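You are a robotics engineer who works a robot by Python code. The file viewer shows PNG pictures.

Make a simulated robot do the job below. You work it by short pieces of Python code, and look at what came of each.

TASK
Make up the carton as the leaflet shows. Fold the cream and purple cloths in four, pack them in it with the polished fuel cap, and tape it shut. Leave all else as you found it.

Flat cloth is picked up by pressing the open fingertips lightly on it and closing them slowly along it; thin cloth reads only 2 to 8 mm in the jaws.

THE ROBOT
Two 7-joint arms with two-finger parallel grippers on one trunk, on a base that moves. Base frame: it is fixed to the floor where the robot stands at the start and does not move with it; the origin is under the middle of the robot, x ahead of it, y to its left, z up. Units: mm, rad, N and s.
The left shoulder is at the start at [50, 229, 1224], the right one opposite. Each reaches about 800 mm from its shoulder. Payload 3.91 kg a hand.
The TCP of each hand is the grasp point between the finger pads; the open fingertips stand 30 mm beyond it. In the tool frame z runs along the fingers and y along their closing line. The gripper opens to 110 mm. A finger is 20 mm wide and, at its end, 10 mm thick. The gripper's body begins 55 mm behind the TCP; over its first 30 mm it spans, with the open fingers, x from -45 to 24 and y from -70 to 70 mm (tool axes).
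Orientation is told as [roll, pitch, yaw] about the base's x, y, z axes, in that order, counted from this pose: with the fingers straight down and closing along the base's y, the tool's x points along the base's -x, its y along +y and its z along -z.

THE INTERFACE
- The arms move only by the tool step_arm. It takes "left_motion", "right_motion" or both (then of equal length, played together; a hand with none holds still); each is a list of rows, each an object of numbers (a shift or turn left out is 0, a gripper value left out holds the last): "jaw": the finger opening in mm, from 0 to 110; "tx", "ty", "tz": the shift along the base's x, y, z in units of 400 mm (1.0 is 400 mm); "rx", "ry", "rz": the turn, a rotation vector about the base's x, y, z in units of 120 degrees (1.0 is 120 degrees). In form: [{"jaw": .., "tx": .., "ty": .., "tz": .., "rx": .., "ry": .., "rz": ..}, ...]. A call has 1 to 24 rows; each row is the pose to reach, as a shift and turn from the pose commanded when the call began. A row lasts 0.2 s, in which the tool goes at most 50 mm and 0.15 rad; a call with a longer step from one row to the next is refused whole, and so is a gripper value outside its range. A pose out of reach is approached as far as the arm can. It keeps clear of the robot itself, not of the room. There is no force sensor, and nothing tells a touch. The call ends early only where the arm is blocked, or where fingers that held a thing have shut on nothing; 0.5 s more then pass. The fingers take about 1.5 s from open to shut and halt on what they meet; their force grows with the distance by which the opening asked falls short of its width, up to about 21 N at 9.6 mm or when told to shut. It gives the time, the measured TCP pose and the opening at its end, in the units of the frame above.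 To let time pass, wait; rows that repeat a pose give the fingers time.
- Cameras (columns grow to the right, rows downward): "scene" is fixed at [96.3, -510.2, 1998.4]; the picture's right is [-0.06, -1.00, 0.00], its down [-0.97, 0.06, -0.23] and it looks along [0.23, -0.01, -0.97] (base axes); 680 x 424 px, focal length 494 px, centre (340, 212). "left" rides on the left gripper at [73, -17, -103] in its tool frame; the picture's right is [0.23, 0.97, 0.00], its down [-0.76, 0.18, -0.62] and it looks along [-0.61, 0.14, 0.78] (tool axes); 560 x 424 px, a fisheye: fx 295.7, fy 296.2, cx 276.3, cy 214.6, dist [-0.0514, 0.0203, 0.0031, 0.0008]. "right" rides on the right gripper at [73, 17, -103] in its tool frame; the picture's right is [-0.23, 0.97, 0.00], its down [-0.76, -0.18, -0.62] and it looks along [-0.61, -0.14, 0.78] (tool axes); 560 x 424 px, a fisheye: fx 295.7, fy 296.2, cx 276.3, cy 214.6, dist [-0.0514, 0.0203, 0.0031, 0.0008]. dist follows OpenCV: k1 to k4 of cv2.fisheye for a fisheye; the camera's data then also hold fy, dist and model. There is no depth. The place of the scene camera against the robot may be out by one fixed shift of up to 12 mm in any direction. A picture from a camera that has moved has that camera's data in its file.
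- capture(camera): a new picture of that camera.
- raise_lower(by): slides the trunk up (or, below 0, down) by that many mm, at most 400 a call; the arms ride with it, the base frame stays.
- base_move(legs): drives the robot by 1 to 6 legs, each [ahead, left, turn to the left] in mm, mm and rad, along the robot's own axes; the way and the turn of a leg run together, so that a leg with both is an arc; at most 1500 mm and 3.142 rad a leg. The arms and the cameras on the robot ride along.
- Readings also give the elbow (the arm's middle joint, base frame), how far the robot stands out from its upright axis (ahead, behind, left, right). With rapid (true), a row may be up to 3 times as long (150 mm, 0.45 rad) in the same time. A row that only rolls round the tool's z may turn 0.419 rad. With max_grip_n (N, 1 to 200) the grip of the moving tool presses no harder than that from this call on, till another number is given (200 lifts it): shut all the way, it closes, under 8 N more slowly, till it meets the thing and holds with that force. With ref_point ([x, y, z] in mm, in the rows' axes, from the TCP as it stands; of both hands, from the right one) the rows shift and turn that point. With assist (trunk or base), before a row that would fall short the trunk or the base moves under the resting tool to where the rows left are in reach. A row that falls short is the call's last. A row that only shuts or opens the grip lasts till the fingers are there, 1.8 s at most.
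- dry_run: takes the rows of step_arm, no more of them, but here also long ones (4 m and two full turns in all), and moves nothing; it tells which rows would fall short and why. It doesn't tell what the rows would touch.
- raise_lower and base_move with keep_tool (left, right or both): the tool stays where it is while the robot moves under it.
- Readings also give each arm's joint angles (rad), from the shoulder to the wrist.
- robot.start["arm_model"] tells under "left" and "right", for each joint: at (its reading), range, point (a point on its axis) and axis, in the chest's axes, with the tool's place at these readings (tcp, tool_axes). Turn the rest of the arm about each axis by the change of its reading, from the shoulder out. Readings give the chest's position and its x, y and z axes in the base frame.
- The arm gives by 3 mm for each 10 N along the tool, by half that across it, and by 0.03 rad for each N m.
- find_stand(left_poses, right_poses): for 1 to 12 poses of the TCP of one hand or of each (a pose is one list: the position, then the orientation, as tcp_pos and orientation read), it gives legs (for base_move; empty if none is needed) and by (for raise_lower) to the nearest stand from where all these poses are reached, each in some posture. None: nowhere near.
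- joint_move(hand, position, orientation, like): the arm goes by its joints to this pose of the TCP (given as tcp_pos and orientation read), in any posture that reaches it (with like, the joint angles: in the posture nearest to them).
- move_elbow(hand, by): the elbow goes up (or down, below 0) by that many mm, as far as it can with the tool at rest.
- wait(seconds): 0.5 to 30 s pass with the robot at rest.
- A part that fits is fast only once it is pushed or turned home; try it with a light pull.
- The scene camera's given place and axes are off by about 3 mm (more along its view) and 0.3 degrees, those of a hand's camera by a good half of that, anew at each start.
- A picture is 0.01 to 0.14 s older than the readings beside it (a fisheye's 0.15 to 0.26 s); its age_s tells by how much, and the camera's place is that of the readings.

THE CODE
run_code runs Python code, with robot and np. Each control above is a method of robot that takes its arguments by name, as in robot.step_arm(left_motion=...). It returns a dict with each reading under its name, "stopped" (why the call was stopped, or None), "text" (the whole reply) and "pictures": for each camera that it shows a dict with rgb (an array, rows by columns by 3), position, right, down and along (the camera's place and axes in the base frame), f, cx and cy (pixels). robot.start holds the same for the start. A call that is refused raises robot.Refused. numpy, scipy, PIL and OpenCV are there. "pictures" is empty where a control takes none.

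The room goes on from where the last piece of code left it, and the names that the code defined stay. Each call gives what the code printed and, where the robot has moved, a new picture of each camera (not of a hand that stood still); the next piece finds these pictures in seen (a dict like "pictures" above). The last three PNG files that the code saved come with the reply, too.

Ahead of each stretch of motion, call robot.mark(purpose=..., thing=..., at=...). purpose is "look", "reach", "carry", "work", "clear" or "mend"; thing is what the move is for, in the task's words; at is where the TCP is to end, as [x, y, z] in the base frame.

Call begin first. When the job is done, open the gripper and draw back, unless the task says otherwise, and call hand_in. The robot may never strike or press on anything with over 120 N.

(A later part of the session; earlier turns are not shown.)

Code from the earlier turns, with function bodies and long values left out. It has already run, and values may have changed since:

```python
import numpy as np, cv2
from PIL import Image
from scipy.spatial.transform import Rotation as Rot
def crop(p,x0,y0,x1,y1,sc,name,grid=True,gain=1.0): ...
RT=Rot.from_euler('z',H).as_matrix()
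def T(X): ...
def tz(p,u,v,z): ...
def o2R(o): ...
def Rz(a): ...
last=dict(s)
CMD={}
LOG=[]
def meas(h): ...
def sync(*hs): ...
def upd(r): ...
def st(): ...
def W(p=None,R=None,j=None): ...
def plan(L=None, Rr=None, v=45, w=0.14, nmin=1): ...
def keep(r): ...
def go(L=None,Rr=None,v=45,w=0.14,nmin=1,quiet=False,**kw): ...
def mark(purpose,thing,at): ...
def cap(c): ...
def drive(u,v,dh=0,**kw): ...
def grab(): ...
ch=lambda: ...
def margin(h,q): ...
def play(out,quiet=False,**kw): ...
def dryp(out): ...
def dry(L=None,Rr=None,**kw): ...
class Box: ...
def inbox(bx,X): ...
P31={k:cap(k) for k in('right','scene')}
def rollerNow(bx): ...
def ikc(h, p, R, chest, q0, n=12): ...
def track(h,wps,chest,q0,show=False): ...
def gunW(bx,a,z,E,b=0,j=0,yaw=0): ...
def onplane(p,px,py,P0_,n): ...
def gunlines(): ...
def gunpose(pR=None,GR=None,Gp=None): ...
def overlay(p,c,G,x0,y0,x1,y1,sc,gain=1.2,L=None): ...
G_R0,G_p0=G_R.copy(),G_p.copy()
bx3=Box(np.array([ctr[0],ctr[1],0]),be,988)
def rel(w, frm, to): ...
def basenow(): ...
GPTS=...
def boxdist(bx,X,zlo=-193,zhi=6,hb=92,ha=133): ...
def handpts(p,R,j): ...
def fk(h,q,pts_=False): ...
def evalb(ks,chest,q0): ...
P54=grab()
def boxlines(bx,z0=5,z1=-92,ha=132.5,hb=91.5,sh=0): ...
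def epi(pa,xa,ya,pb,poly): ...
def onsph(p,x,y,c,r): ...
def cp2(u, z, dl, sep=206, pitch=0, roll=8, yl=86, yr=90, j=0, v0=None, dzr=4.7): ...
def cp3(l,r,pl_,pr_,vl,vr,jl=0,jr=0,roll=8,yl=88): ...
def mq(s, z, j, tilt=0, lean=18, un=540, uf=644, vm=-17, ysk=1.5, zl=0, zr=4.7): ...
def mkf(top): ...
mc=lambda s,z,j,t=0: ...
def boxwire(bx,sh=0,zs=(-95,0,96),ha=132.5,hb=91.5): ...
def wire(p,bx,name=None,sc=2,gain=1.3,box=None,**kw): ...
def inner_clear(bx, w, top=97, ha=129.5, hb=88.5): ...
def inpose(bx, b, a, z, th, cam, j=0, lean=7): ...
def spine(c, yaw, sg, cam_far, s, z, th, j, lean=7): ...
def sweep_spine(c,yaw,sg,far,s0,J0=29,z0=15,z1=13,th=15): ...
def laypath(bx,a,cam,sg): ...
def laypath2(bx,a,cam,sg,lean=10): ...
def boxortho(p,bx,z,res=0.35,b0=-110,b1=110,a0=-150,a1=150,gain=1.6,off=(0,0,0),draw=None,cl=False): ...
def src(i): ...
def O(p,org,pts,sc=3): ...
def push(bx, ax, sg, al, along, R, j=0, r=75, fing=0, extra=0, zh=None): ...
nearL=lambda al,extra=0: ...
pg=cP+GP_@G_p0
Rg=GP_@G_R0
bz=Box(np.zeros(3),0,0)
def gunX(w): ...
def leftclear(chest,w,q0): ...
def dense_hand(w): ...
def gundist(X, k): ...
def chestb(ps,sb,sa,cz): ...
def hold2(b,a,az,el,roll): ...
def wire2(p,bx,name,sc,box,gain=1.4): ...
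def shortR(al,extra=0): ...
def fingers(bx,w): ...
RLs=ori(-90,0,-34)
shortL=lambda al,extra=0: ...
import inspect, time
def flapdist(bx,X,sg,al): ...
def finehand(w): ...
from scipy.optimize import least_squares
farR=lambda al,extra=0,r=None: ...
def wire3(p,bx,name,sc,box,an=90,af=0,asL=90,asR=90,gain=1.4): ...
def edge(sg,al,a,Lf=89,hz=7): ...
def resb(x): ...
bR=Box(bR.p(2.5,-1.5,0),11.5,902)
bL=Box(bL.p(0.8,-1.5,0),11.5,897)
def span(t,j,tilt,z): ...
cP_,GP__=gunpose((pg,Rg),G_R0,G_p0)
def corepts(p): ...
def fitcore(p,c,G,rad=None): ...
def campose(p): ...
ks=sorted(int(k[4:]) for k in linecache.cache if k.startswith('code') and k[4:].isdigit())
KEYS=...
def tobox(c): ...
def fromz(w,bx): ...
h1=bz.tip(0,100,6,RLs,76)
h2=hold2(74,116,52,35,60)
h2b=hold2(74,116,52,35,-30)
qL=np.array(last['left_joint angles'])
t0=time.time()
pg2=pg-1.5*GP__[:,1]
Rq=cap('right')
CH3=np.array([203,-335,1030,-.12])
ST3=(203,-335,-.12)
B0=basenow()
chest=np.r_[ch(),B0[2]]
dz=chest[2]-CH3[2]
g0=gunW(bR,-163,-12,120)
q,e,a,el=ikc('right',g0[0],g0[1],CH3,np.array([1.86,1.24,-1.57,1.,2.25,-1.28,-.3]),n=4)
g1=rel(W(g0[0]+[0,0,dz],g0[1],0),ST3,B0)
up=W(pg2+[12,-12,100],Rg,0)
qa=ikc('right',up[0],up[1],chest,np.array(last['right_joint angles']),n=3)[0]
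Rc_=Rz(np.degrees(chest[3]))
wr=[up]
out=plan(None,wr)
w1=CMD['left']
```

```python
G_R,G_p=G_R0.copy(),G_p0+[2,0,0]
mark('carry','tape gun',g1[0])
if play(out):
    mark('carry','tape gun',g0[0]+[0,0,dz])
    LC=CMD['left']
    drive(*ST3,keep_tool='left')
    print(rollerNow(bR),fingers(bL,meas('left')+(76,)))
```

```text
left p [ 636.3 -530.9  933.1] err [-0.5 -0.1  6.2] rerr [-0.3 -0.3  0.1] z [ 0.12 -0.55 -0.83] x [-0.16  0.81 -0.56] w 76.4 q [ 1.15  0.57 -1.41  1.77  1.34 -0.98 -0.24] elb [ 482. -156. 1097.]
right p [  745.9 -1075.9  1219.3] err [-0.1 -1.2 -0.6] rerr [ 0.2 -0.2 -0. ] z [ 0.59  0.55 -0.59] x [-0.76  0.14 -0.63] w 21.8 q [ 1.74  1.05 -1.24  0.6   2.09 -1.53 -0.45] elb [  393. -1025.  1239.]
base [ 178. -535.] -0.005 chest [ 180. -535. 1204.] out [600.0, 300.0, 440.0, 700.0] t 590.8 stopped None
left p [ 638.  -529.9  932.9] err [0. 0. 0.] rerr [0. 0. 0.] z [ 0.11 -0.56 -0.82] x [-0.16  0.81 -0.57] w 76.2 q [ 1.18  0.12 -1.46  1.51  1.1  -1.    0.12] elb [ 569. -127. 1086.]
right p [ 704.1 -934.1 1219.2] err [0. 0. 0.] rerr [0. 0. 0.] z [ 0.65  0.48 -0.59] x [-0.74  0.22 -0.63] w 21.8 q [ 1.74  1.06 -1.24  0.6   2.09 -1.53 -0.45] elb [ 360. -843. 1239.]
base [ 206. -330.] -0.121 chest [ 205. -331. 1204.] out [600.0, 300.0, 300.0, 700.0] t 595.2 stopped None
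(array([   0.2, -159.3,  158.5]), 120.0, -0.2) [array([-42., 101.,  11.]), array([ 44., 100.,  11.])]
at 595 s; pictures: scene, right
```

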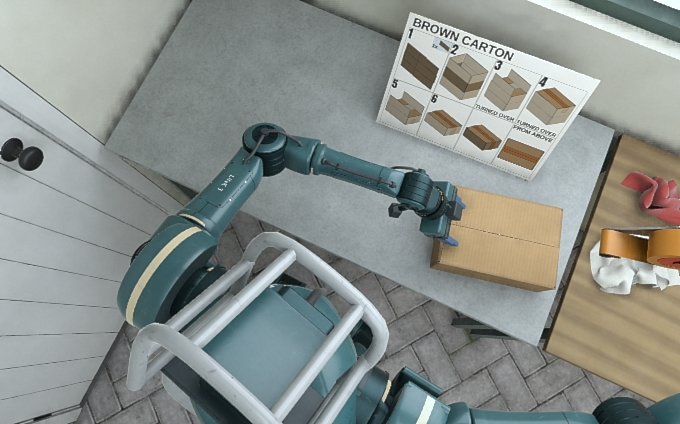

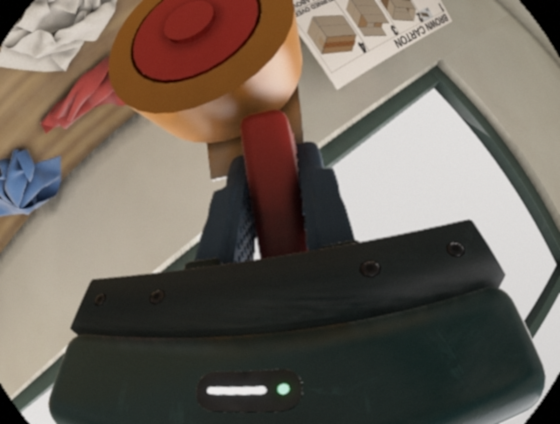

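```python
PF=grab()
p_,R_=CMD['right']; mark('carry','tape gun',p_+[0,0,1030-ch()[2]])
r=robot.raise_lower(by=float(1030-ch()[2]),keep_tool='left'); upd(r); keep(r); sync(); st(); print(r['stopped'])
print(rollerNow(bR),fingers(bL,meas('left')+(76,)))
Sq=cap('scene'); Lq=cap('left'); Rq=cap('right')
c,G=gunpose(); Lg=[c+l@G.T for l in gunlines()[:4]]
Image.fromarray(overlay(Sq,np.zeros(3),np.eye(3),420,160,660,310,5,L=boxlines(Box(bR.c+[8,-1,0],11.5,897),z0=6,z1=-97,ha=129,hb=91)+[l+[8,-1,-5] for l in Lg])).save('a.png')
wire3(Lq,bL,'b.png',2,(0,0,560,300),an=90,af=90)
print(fitcore(Rq,*gunpose(None,G_R0,G_p0)))
```

```text
left p [ 637.9 -530.7  937.6] err [0. 0. 0.] rerr [0. 0. 0.] z [ 0.12 -0.57 -0.81] x [-0.16  0.8  -0.58] w 76.7 q [ 1.46  0.1  -1.25  1.56  1.35 -1.27  0.18] elb [ 591. -137. 1003.]
right p [ 704.1 -934.4 1045.8] err [0. 0. 0.] rerr [0. 0. 0.] z [ 0.65  0.48 -0.59] x [-0.74  0.22 -0.63] w 21.8 q [ 1.74  1.05 -1.23  0.6   2.08 -1.53 -0.45] elb [ 360. -843. 1065.]
base [ 206. -330.] -0.121 chest [ 205. -332. 1030.] out [600.0, 300.0, 300.0, 700.0] t 598.4 stopped None
None
(array([   0.2, -159.6,  -14.9]), 120.0, -0.2) [array([-42.,  99.,  16.]), array([44., 99., 16.])]
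(array([-17. ,   6.7,   5.6]), np.float64(0.72), 225)
at 598 s; pictures: scene, right, left, a.png, b.png
```

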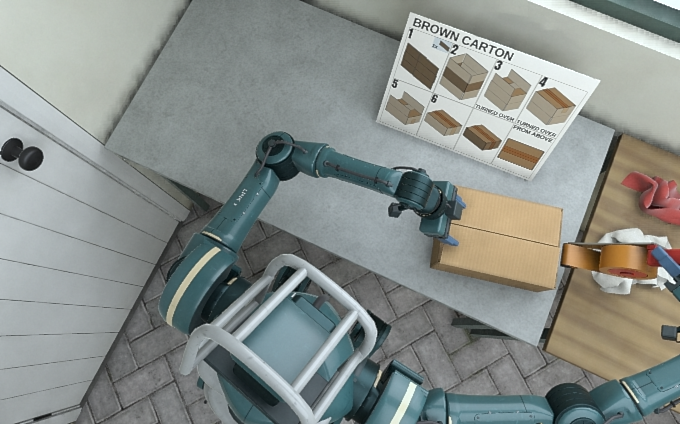

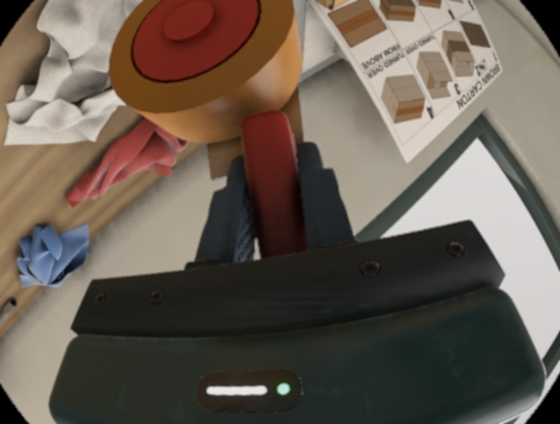

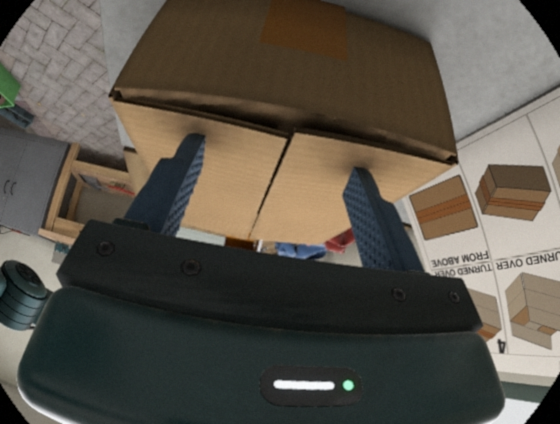

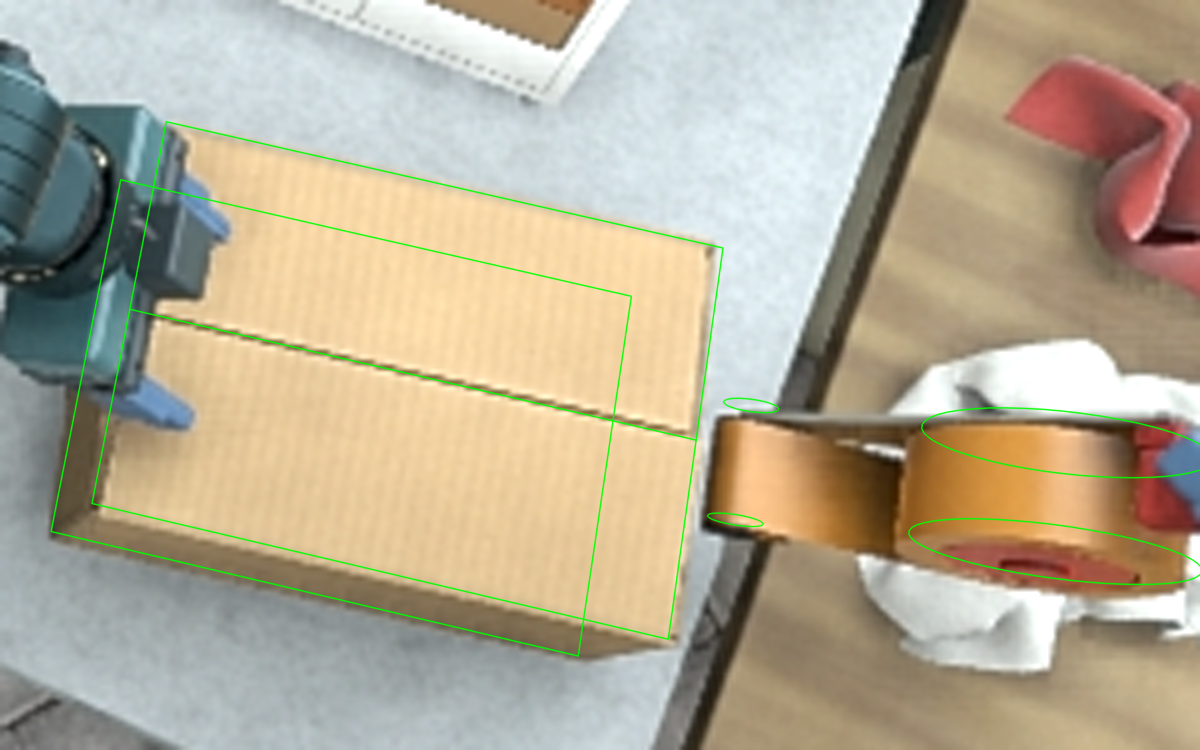

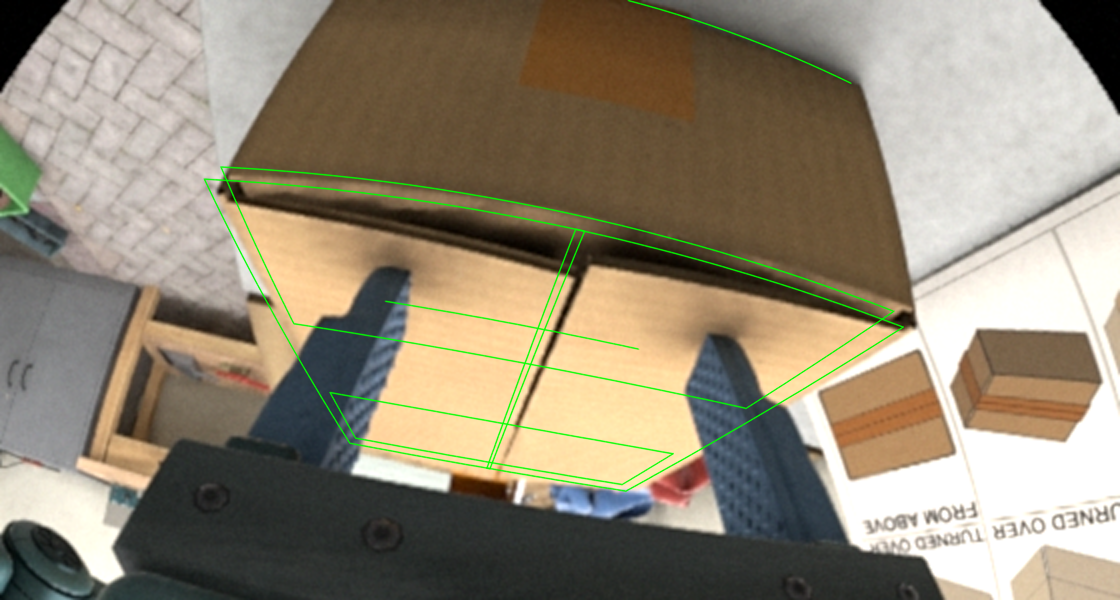

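```python
PG=grab(); Sq=cap('scene')
crop(Sq,535,190,615,300,10,'a.png',gain=1.15)
bS=Box(bR.c+[8,-1,0],11.5,897)
print('tape edges',[inbox(bS,tz(Sq,*q,897-15+8)).round(1) for q in [(566.5,243.7),(563.5,264.9)]])
print('seam',[inbox(bS,tz(Sq,*q,897+13)).round(1) for q in [(452,223),(505,235),(557.5,246.3)]])
print('corners',[inbox(bS,tz(Sq,*q,897+6)).round(1) for q in [(562.8,208.5),(554.5,287.5)]])
# the same measure before the good bottom strip
S54=P54['scene']; crop(S54,545,170,625,280,10,'b.png',gain=1.15)
for r in LOG:
    if 222<r.get('time_s',0)<228 and 'right_tcp_pos' in r:
        c,G=gunpose((T(r['right_tcp_pos']),RT.T@o2R(r['right_orientation'])),G_R0,G_p0); print(r['time_s'],inbox(bx3,c).round(1))
```

```text
tape edges [array([  16.1, -150.4,   -7. ]), array([ -33.6, -150.2,   -7. ])]
seam [array([ -2.2, 114.9,  13. ]), array([-1.7, -5.6, 13. ]), array([   0.2, -123.4,   13. ])]
corners [array([  91.6, -126.2,    6. ]), array([ -90.7, -132.1,    6. ])]
224.1 [  -1.4 -176.7   46. ]
225.3 [  -0.8 -176.9   -4.7]
227.6 [  -1.  -137.1  -43.5]
at 598 s; pictures: a.png, b.png
```

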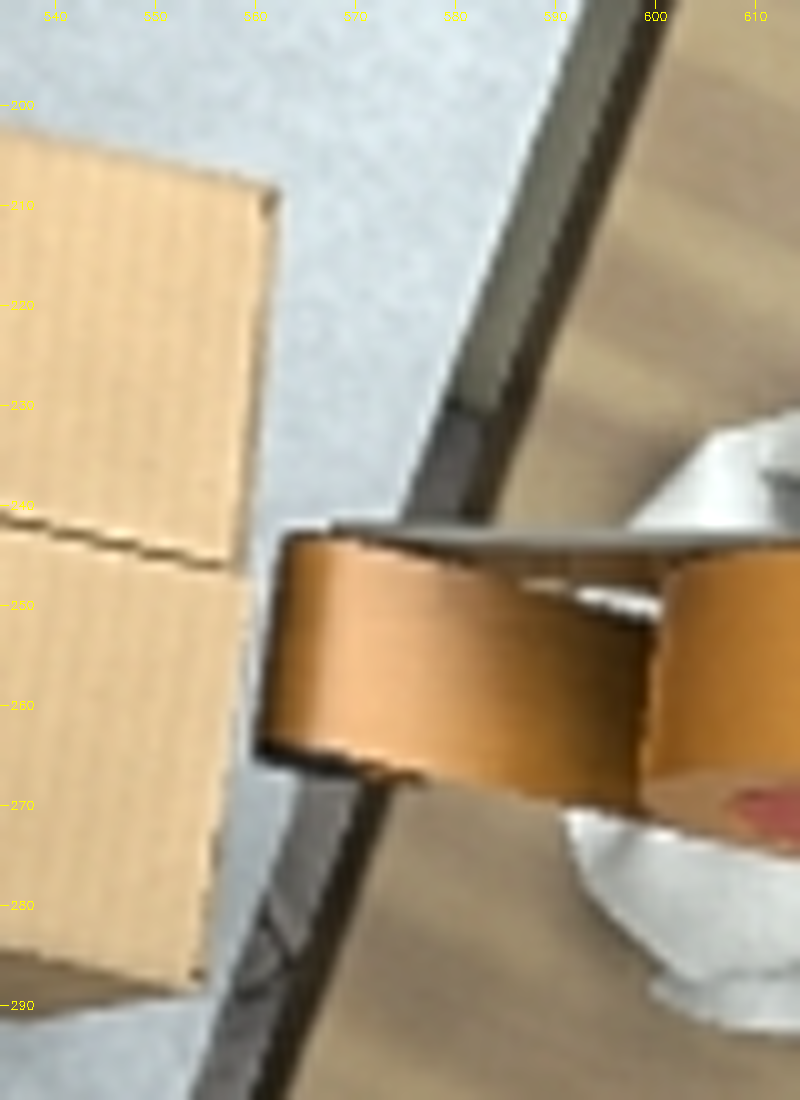

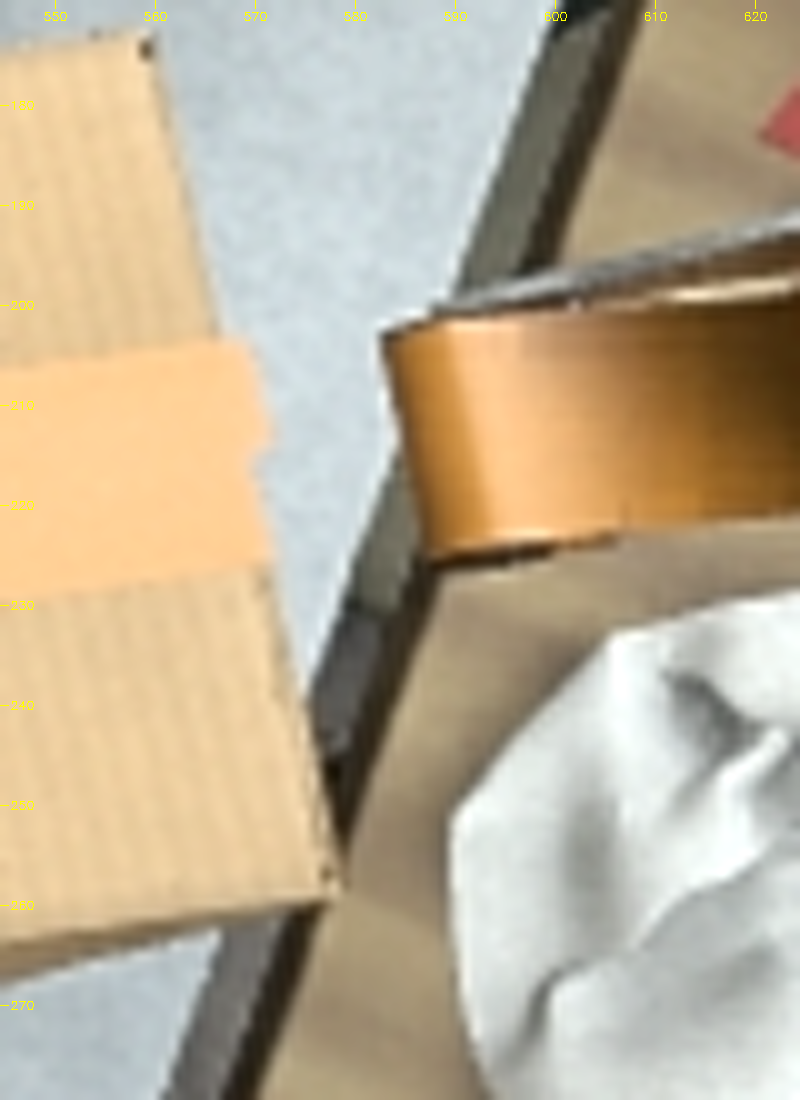

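```python
print('roller front',inbox(bS,tz(Sq,561.5,253.5,897-19.4)).round(1))
pl_,Rl_=CMD['left']
wl=[W(pl_+[0,0,-6.5],Rl_,76),None,None]
wr=[gunW(bR,-158,-34,120,5,yaw=1),gunW(bR,-153,-43,120,7,yaw=1.5),gunW(bR,-139,-43,120,7,yaw=1.5)]
t=dry(wl,wr)
if 'every row' in t:
    mark('work','tape on the carton top',wr[-1][0])
    go(wl,wr,v=[15,10,6]); print(rollerNow(bR),fingers(bL,meas('left')+(76,)))
    S1_=cap('scene'); crop(S1_,535,190,615,300,10,'a.png',gain=1.15)
    L1_=cap('left'); crop(L1_,90,40,490,260,2,'c.png',gain=1.4)
```

```text
roller front [  -5.8 -147.4  -19.4]
every row is in reach
left p [ 637.8 -530.6  933.6] err [-0.1  0.2  2.5] rerr [-0.2 -0.1 -0.1] z [ 0.12 -0.57 -0.81] x [-0.16  0.8  -0.59] w 76.2 q [ 1.45  0.1  -1.25  1.57  1.34 -1.26  0.18] elb [ 591. -136. 1000.]
right p [ 710.7 -914.8 1017.7] err [-0.1 -2.6 -0.1] rerr [-1.2 -0.4  0. ] z [ 0.64  0.48 -0.6 ] x [-0.74  0.19 -0.64] w 21.8 q [ 1.63  1.11 -1.2   0.77  2.11 -1.44 -0.43] elb [ 347. -851. 1046.]
base [ 206. -331.] -0.121 chest [ 205. -332. 1030.] out [600.0, 300.0, 300.0, 680.0] t 600.3 stopped None
(array([   6.6, -144.9,  -45.9]), 118.8, 0.7) [array([-42., 100.,  12.]), array([44., 99., 12.])]
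at 600 s; pictures: scene, right, left, a.png, c.png
```

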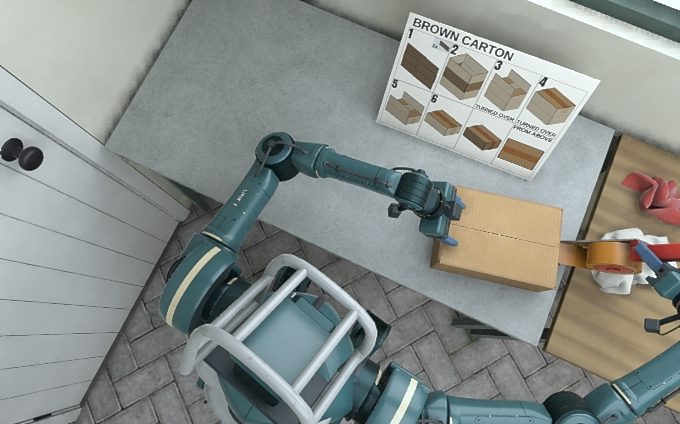

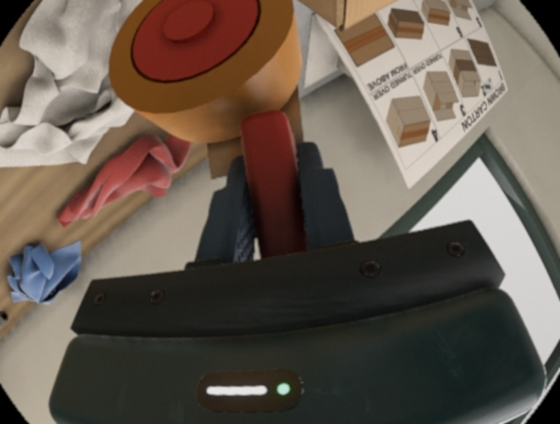

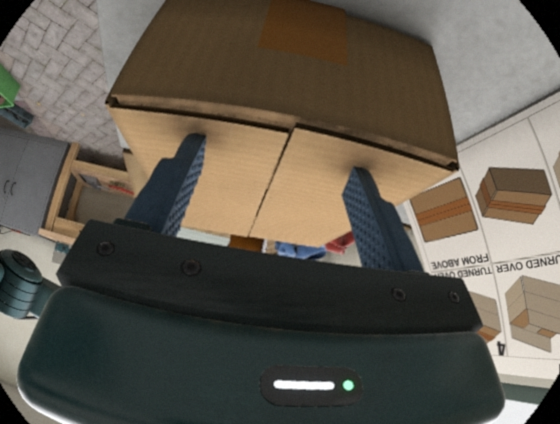

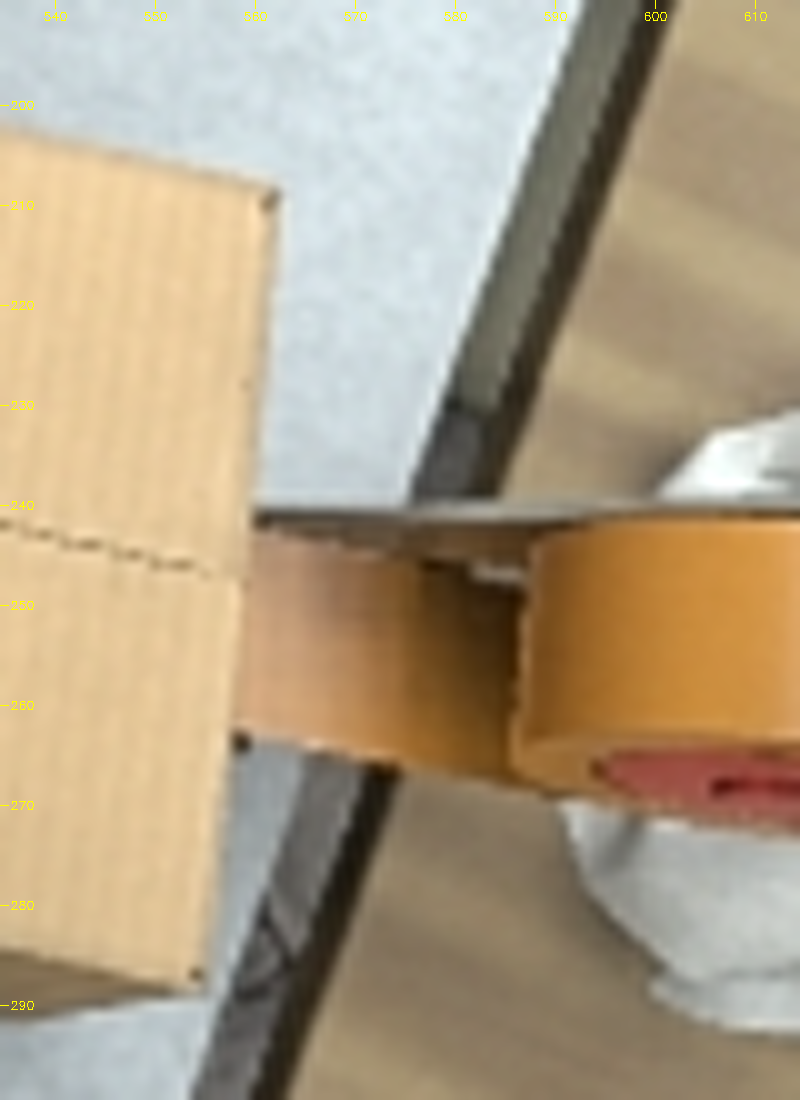

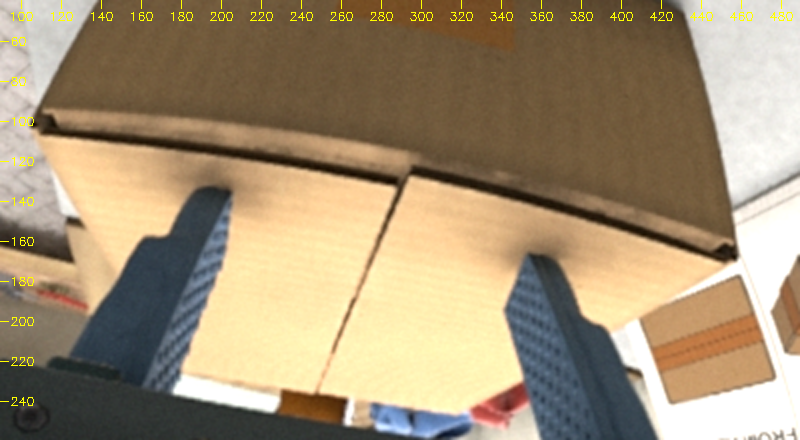

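```python
PH=grab()
print('tape edges',[inbox(bS,tz(S1_,*q,897-36)).round(1) for q in [(560,241.7),(558.3,262.3)]])
wr=[gunW(bR,-135.5,-42,120,7,yaw=1.5),gunW(bR,-135.5,-6,118,7,yaw=1.5)]
mark('work','tape on the carton top',wr[-1][0])
go(Rr=wr,v=[5,9]); print(rollerNow(bR))
S2_=cap('scene'); crop(S2_,535,190,615,300,10,'a.png',gain=1.15)
L2_=cap('left'); crop(L2_,190,200,330,260,7,'c.png',gain=1.4)
```

```text
tape edges [array([  25.1, -147. ,  -36. ]), array([ -23.9, -149.6,  -36. ])]
left p [ 637.9 -530.4  933.6] err [-0.1  0.3  2.5] rerr [-0.2 -0.2 -0.1] z [ 0.12 -0.57 -0.81] x [-0.15  0.8  -0.59] w 76.2 q [ 1.45  0.1  -1.25  1.57  1.34 -1.26  0.18] elb [ 591. -135. 1000.]
right p [ 707.8 -905.4 1058.3] err [-1.  -2.1 -1. ] rerr [-1.2 -0.3 -0.4] z [ 0.65  0.46 -0.61] x [-0.74  0.17 -0.65] w 22.4 q [ 1.72  1.1  -1.19  0.81  2.03 -1.48 -0.35] elb [ 346. -850. 1060.]
base [ 206. -330.] -0.121 chest [ 205. -332. 1030.] out [600.0, 300.0, 300.0, 660.0] t 601.7 stopped None
(array([   6.5, -141.1,   -9.8]), 116.7, 0.5)
at 602 s; pictures: scene, right, a.png, c.png
```

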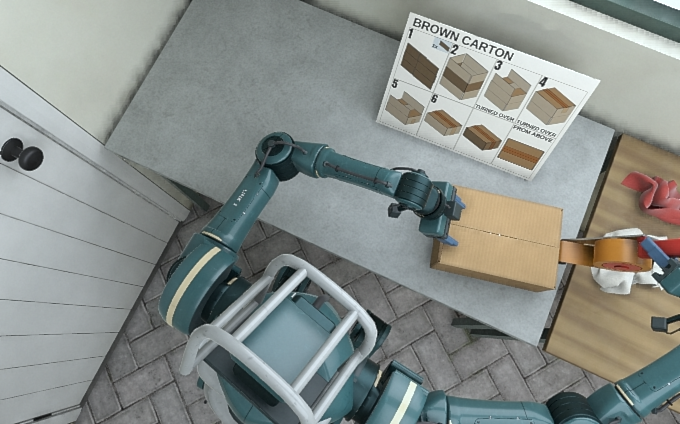

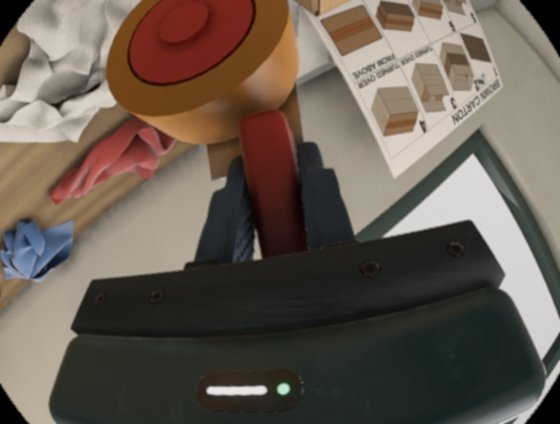

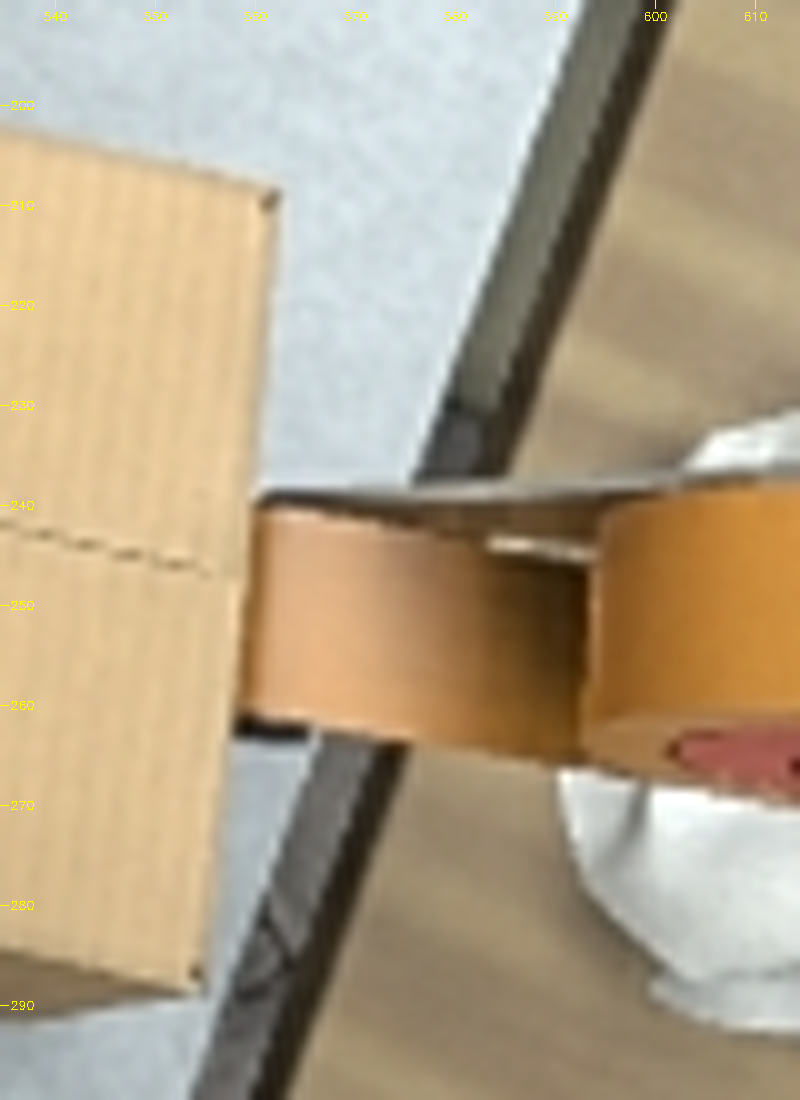

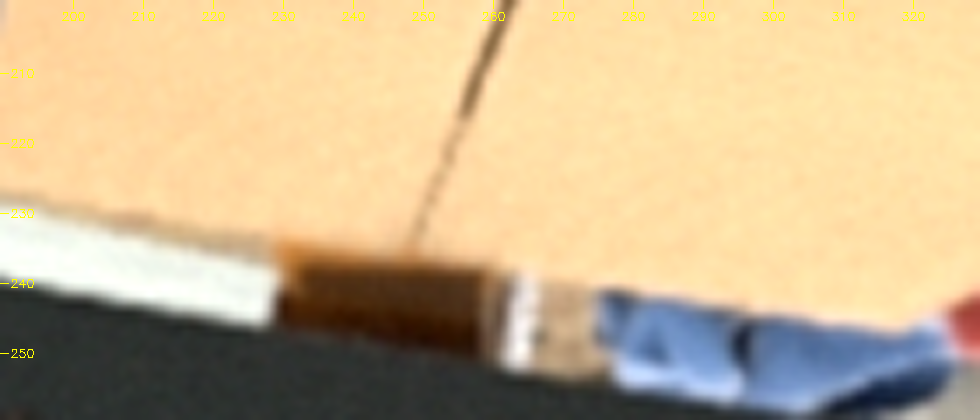

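```python
PI=grab()
print('tape edges',[inbox(bS,tz(S2_,*q,897-1)).round(1) for q in [(561,239.8),(558.7,261)]],'seam',inbox(bS,tz(S2_,556,246.6,897+7)).round(1))
wr=[gunW(bR,-137.5,8,115,9,yaw=1.2),gunW(bR,-133,15,108,10.5,yaw=.7),gunW(bR,-105,15.5,95,11)]
t=dry(Rr=wr)
if 'every row' in t:
    mark('work','tape on the carton top',wr[-1][0])
    go(Rr=wr,v=[10,14,25],w=0.1); print(rollerNow(bR))
    S3_=cap('scene'); crop(S3_,515,190,615,300,9,'a.png',gain=1.15)
    L3_=cap('left'); crop(L3_,190,190,330,260,7,'c.png',gain=1.4)
```

```text
tape edges [array([  20.5, -134.6,   -1. ]), array([ -28.7, -136.1,   -1. ])] seam [   0.3 -122.6    7. ]
every row is in reach
left p [ 637.7 -529.9  933.2] err [-0.3  0.9  2.1] rerr [-0.1 -0.1 -0.4] z [ 0.11 -0.57 -0.81] x [-0.15  0.8  -0.58] w 76.2 q [ 1.45  0.1  -1.25  1.57  1.34 -1.26  0.17] elb [ 591. -135.  999.]
right p [ 688.4 -802.7 1119.8] err [-0.3 -2.   2.6] rerr [-1.5 -1.8 -0.3] z [ 0.73  0.18 -0.66] x [-0.66 -0.09 -0.75] w 25.2 q [ 1.88  1.23 -1.26  1.49  1.69 -1.34  0.02] elb [ 306. -862. 1073.]
base [ 206. -330.] -0.121 chest [ 204. -331. 1029.] out [570.0, 300.0, 300.0, 570.0] t 604.0 stopped None
(array([  15.9, -113.6,   16.9]), 93.1, -1.5)
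at 604 s; pictures: scene, right, a.png, c.png
```

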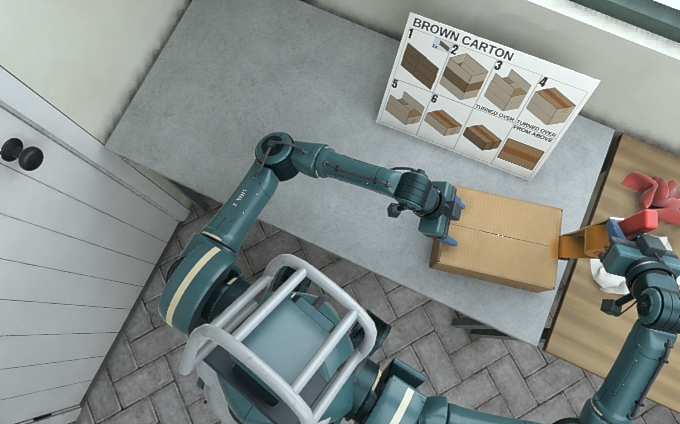

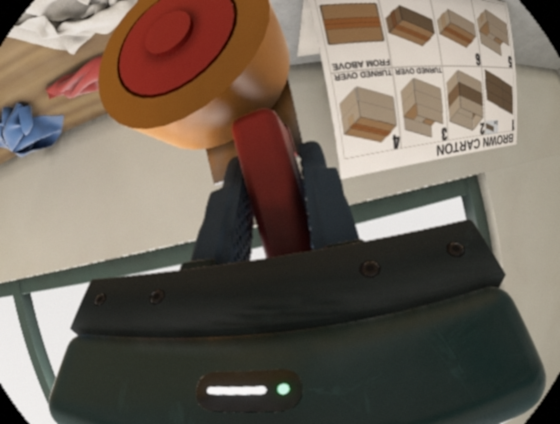

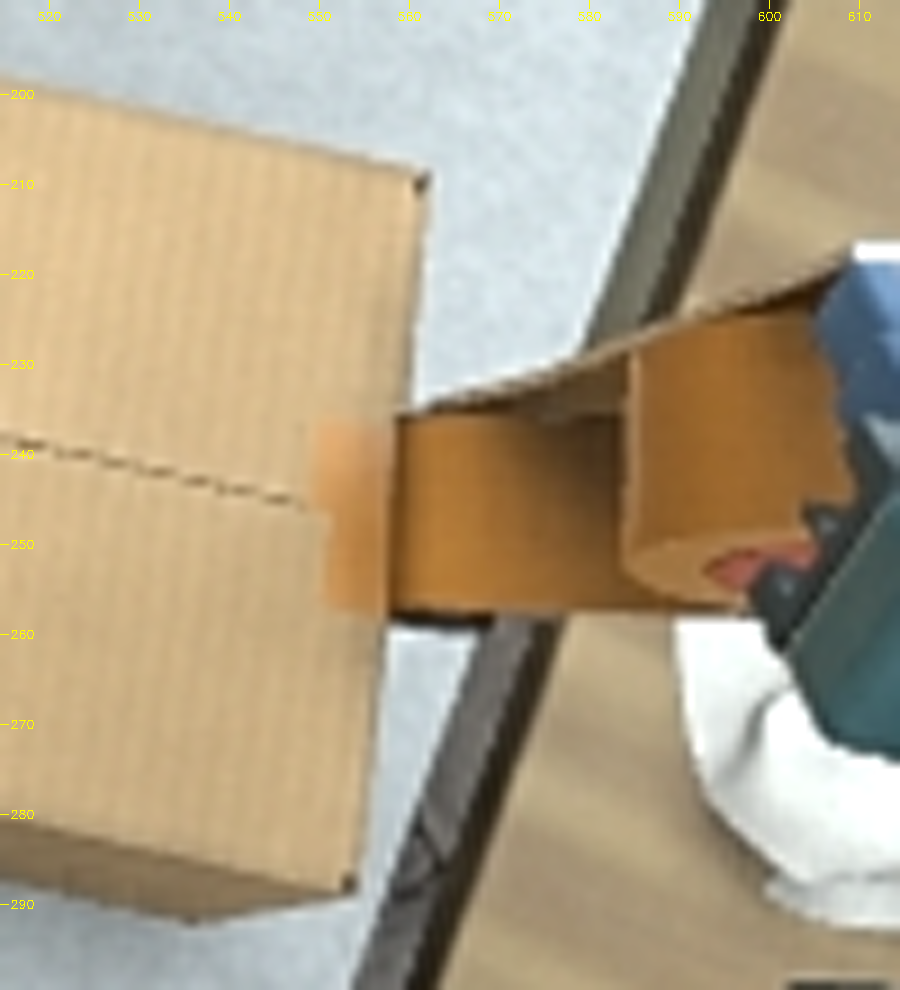

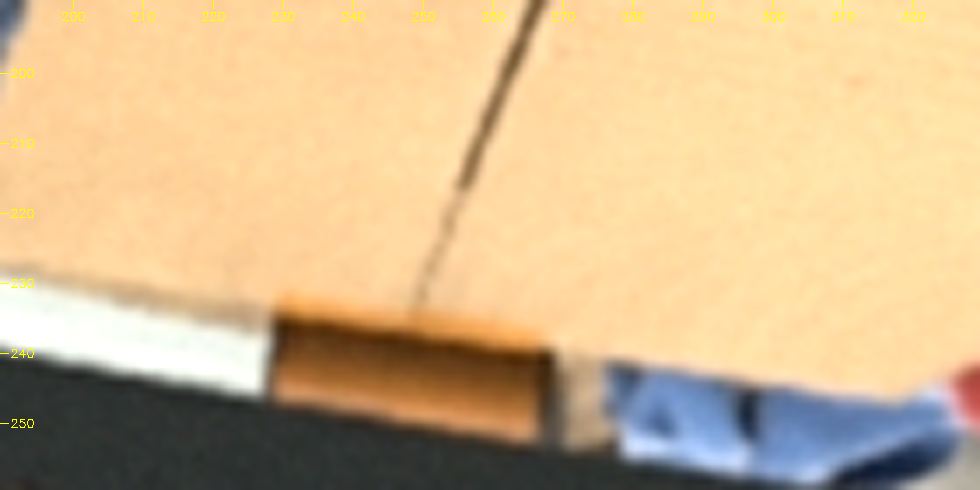

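```python
PJ=grab(); Rq=PJ['right']
def posefit(p,ref):
    # turn of the gun about the grip, from the core's outline, against a reference picture
    P=corepts(p)[::3]; pr_=campose(p); c0,G0=gunpose(pr_,G_R0,G_p0)
    o0=np.array([109,59,-24])+ref
    def pose(x):
        Rn=Rot.from_rotvec(np.radians([x[0],x[1],x[2]])).as_matrix(); G=G0@Rn; return pr_[0]-G@(G_p0+[x[3],0,0]),G
    def res(x):
        c,G=pose(x); o=c+G@o0; X=np.array([onplane(p,*q,o,G[:,2]) for q in P])
        return np.r_[np.linalg.norm(X-o,axis=1)-38,x[0]*.5,(x[3]-2)*1.0]
    s=least_squares(res,[0,0,0,2],loss='soft_l1'); return s.x.round(1),pose(s.x)
ref=np.array([-9.3,4.3,-.2])
for nm,p in (('hang',PG['right']),('wall',PH['right']),('edge',PI['right']),('now',Rq)):
    x,(c,G)=posefit(p,ref); h=bR.R.T@G[:,0]; print(nm,x,inbox(bR,c).round(1),np.degrees(np.arctan2(h[2],h[1])).round(1))
Image.fromarray(overlay(S3_,c+[8,-1,-5],G,515,190,665,300,7,L=gunlines())).save('a.png')
Image.fromarray(overlay(Rq,c,G,80,0,380,270,3)).save('b.png')
```

```text
hang [-0.4  2.2 -0.8  5.8] [   8.5 -160.4  -19.5] 119.3
wall [-6.2  7.1 -2.9  9. ] [  36.1 -153.6  -57.1] 115.7
edge [ 0.9  1.7 -2.2  6. ] [  12.5 -145.8  -17.6] 114.6
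now [ 4.9 -0.2 -6.9  6.1] [  13.3 -137.5    8.7] 86.2
at 604 s; pictures: a.png, b.png
```

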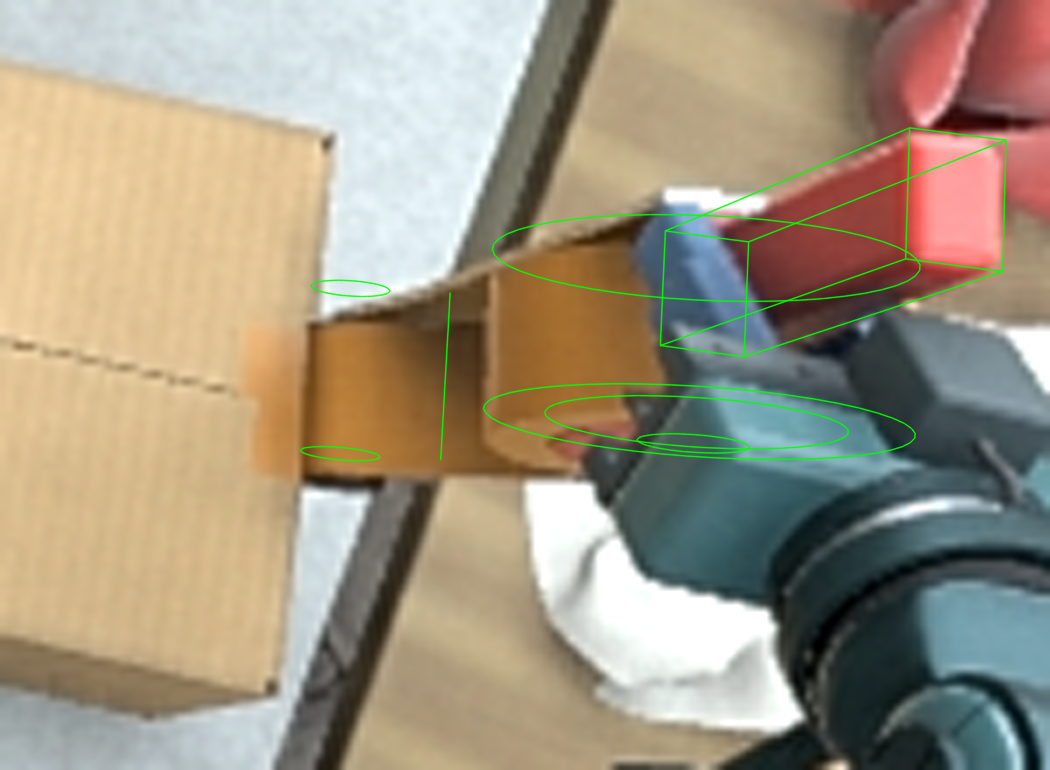

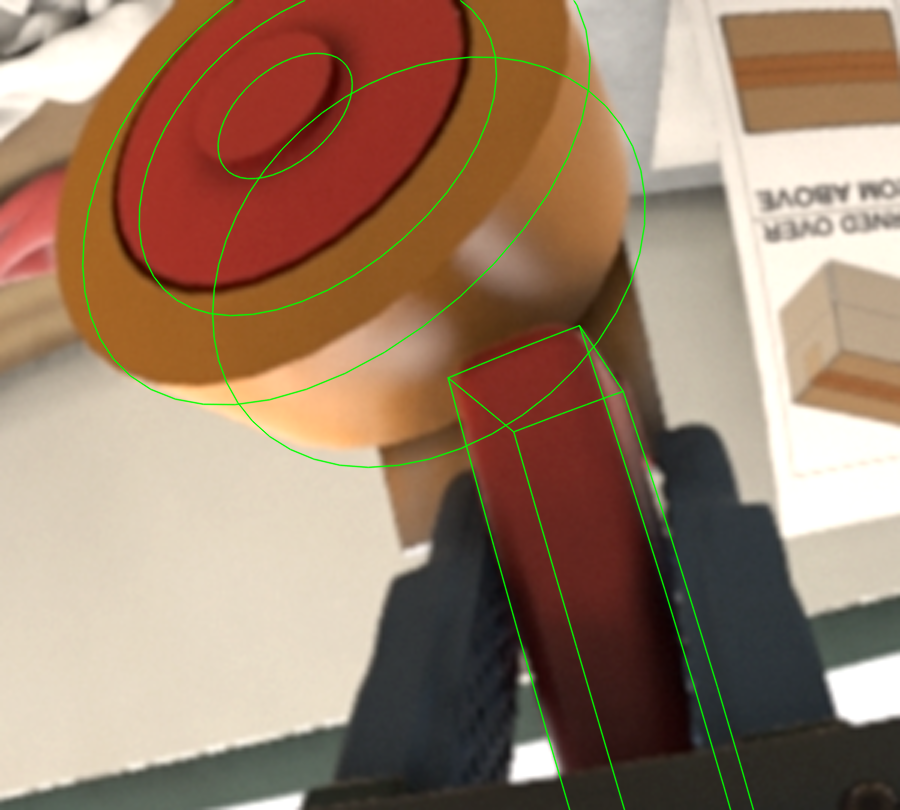

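```python
wr=[gunW(bR,-116,20,95,10),gunW(bR,-123,25,95,9)]
mark('mend','tape on the carton top',wr[-1][0])
go(Rr=wr,v=7); print(rollerNow(bR))
S4_=cap('scene'); crop(S4_,515,190,615,300,9,'a.png',gain=1.15)
L4_=cap('left'); crop(L4_,190,190,330,260,7,'c.png',gain=1.4)
Rq=cap('right'); x,(c,G)=posefit(Rq,ref); h=bR.R.T@G[:,0]; print(x,inbox(bR,c).round(1),np.degrees(np.arctan2(h[2],h[1])).round(1))
```

```text
left p [ 637.7 -529.9  933.3] err [-0.3  0.9  2.2] rerr [-0.1 -0.1 -0.4] z [ 0.11 -0.57 -0.81] x [-0.15  0.8  -0.58] w 76.2 q [ 1.45  0.1  -1.25  1.57  1.34 -1.26  0.17] elb [ 591. -135.  999.]
right p [ 689.  -818.1 1126.9] err [-1.2  0.6  0.2] rerr [ 0.3 -0.  -0. ] z [ 0.71  0.21 -0.68] x [-0.68 -0.07 -0.73] w 21.8 q [ 1.89  1.2  -1.24  1.38  1.73 -1.4  -0.04] elb [ 314. -859. 1077.]
base [ 206. -330.] -0.121 chest [ 204. -331. 1029.] out [580.0, 300.0, 300.0, 570.0] t 605.1 stopped None
(array([   8.2, -121.1,   25.5]), 95.3, -0.1)
[-0.2  0.6 -0.4  7.2] [  10.6 -122.2   20.1] 94.9
at 605 s; pictures: scene, right, a.png, c.png
```

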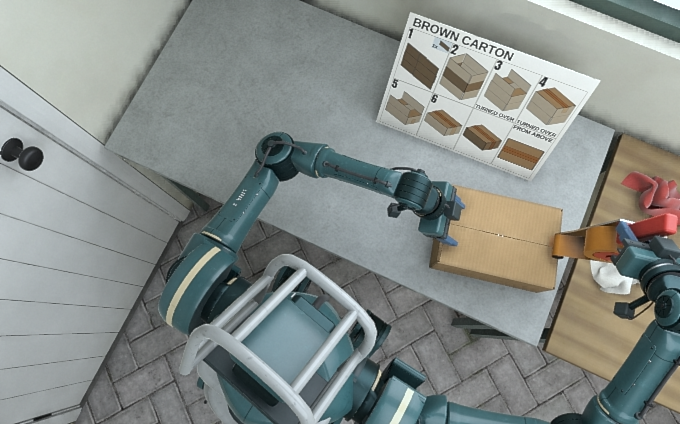

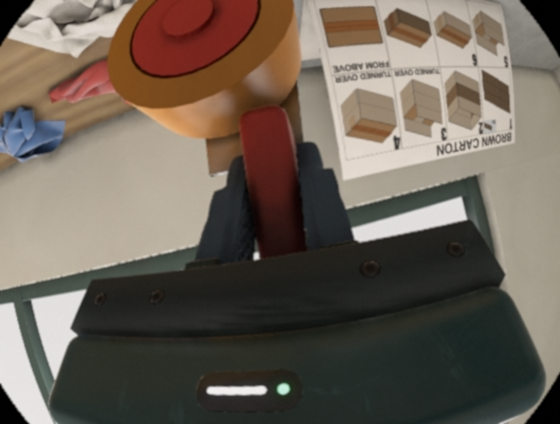

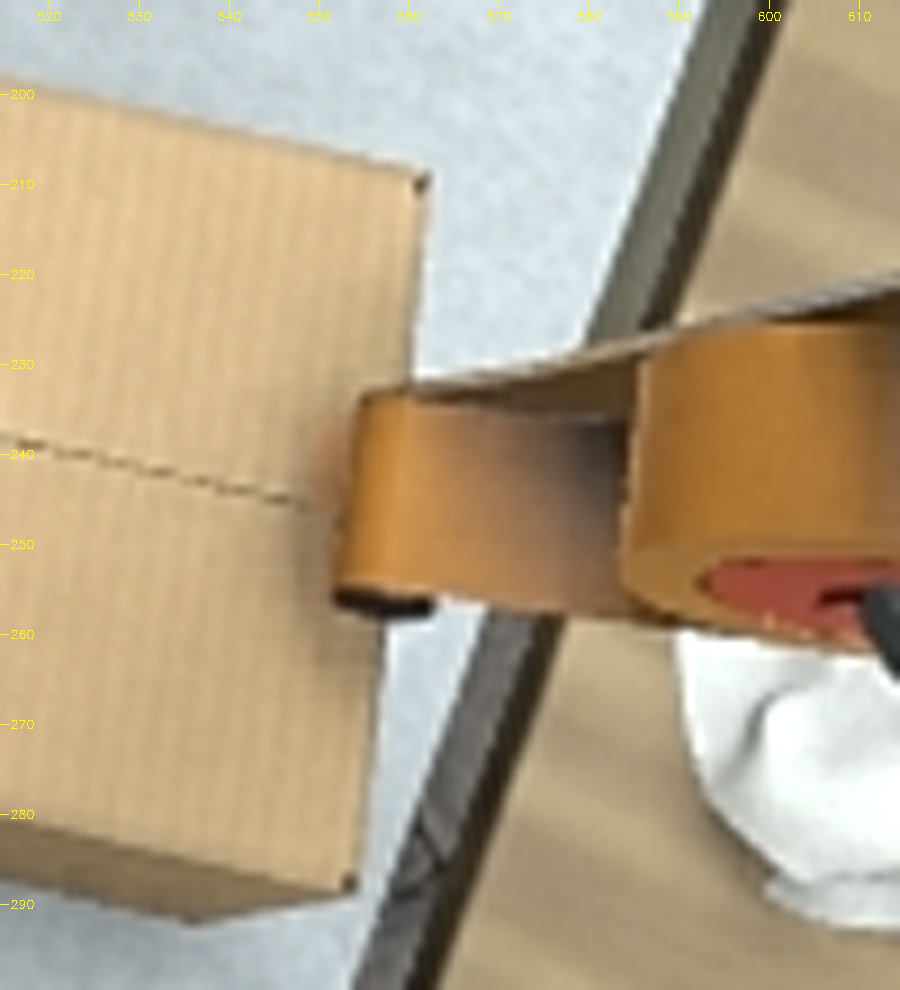

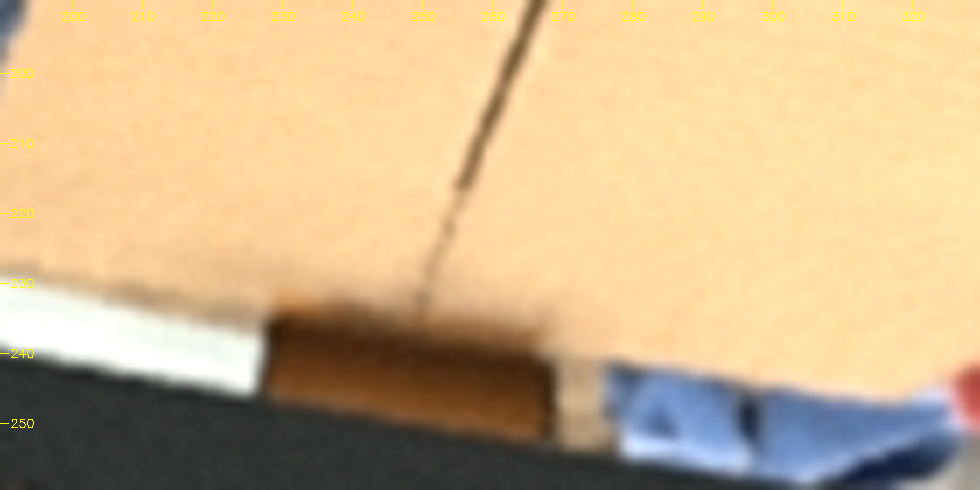

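```python
PK=grab()
G_R,G_p=G_R0.copy(),G_p0+[6,0,0]; print(rollerNow(bR))
wr=[gunW(bR,-119,16.5,94,7.5),gunW(bR,-100,16,90,7),gunW(bR,-70,16,84,6.5)]
mark('work','tape on the carton top',wr[-1][0])
go(Rr=wr,v=[6,15,22],w=0.1); print(rollerNow(bR))
S5_=cap('scene'); crop(S5_,490,190,610,300,8,'a.png',gain=1.15)
L5_=cap('left'); crop(L5_,190,180,330,260,7,'c.png',gain=1.4)
Rq=cap('right'); x,(c,G)=posefit(Rq,ref); h=bR.R.T@G[:,0]; print(x,inbox(bR,c).round(1),np.degrees(np.arctan2(h[2],h[1])).round(1))
```

```text
(array([   8.2, -120.7,   21.5]), 95.3, -0.1)
left p [ 637.7 -529.9  933.2] err [-0.3  0.9  2.1] rerr [-0.1 -0.1 -0.4] z [ 0.11 -0.57 -0.81] x [-0.15  0.8  -0.58] w 76.2 q [ 1.45  0.1  -1.25  1.57  1.34 -1.26  0.17] elb [ 591. -135. 1000.]
right p [ 668.7 -728.7 1127.8] err [-0.7 -0.1 -0.2] rerr [ 0.2  0.  -0.2] z [ 0.73  0.08 -0.68] x [-0.65 -0.21 -0.73] w 21.8 q [ 1.95  1.19 -1.28  1.76  1.54 -1.4   0.24] elb [ 312. -859. 1084.]
base [ 206. -330.] -0.121 chest [ 204. -331. 1030.] out [540.0, 300.0, 300.0, 570.0] t 607.2 stopped None
(array([  5.9, -69.3,  15.8]), 84.2, 0.0)
[-0.2  0.5 -0.4  7.1] [  7.7 -70.9  14.7] 83.8
at 607 s; pictures: scene, right, a.png, c.png
```

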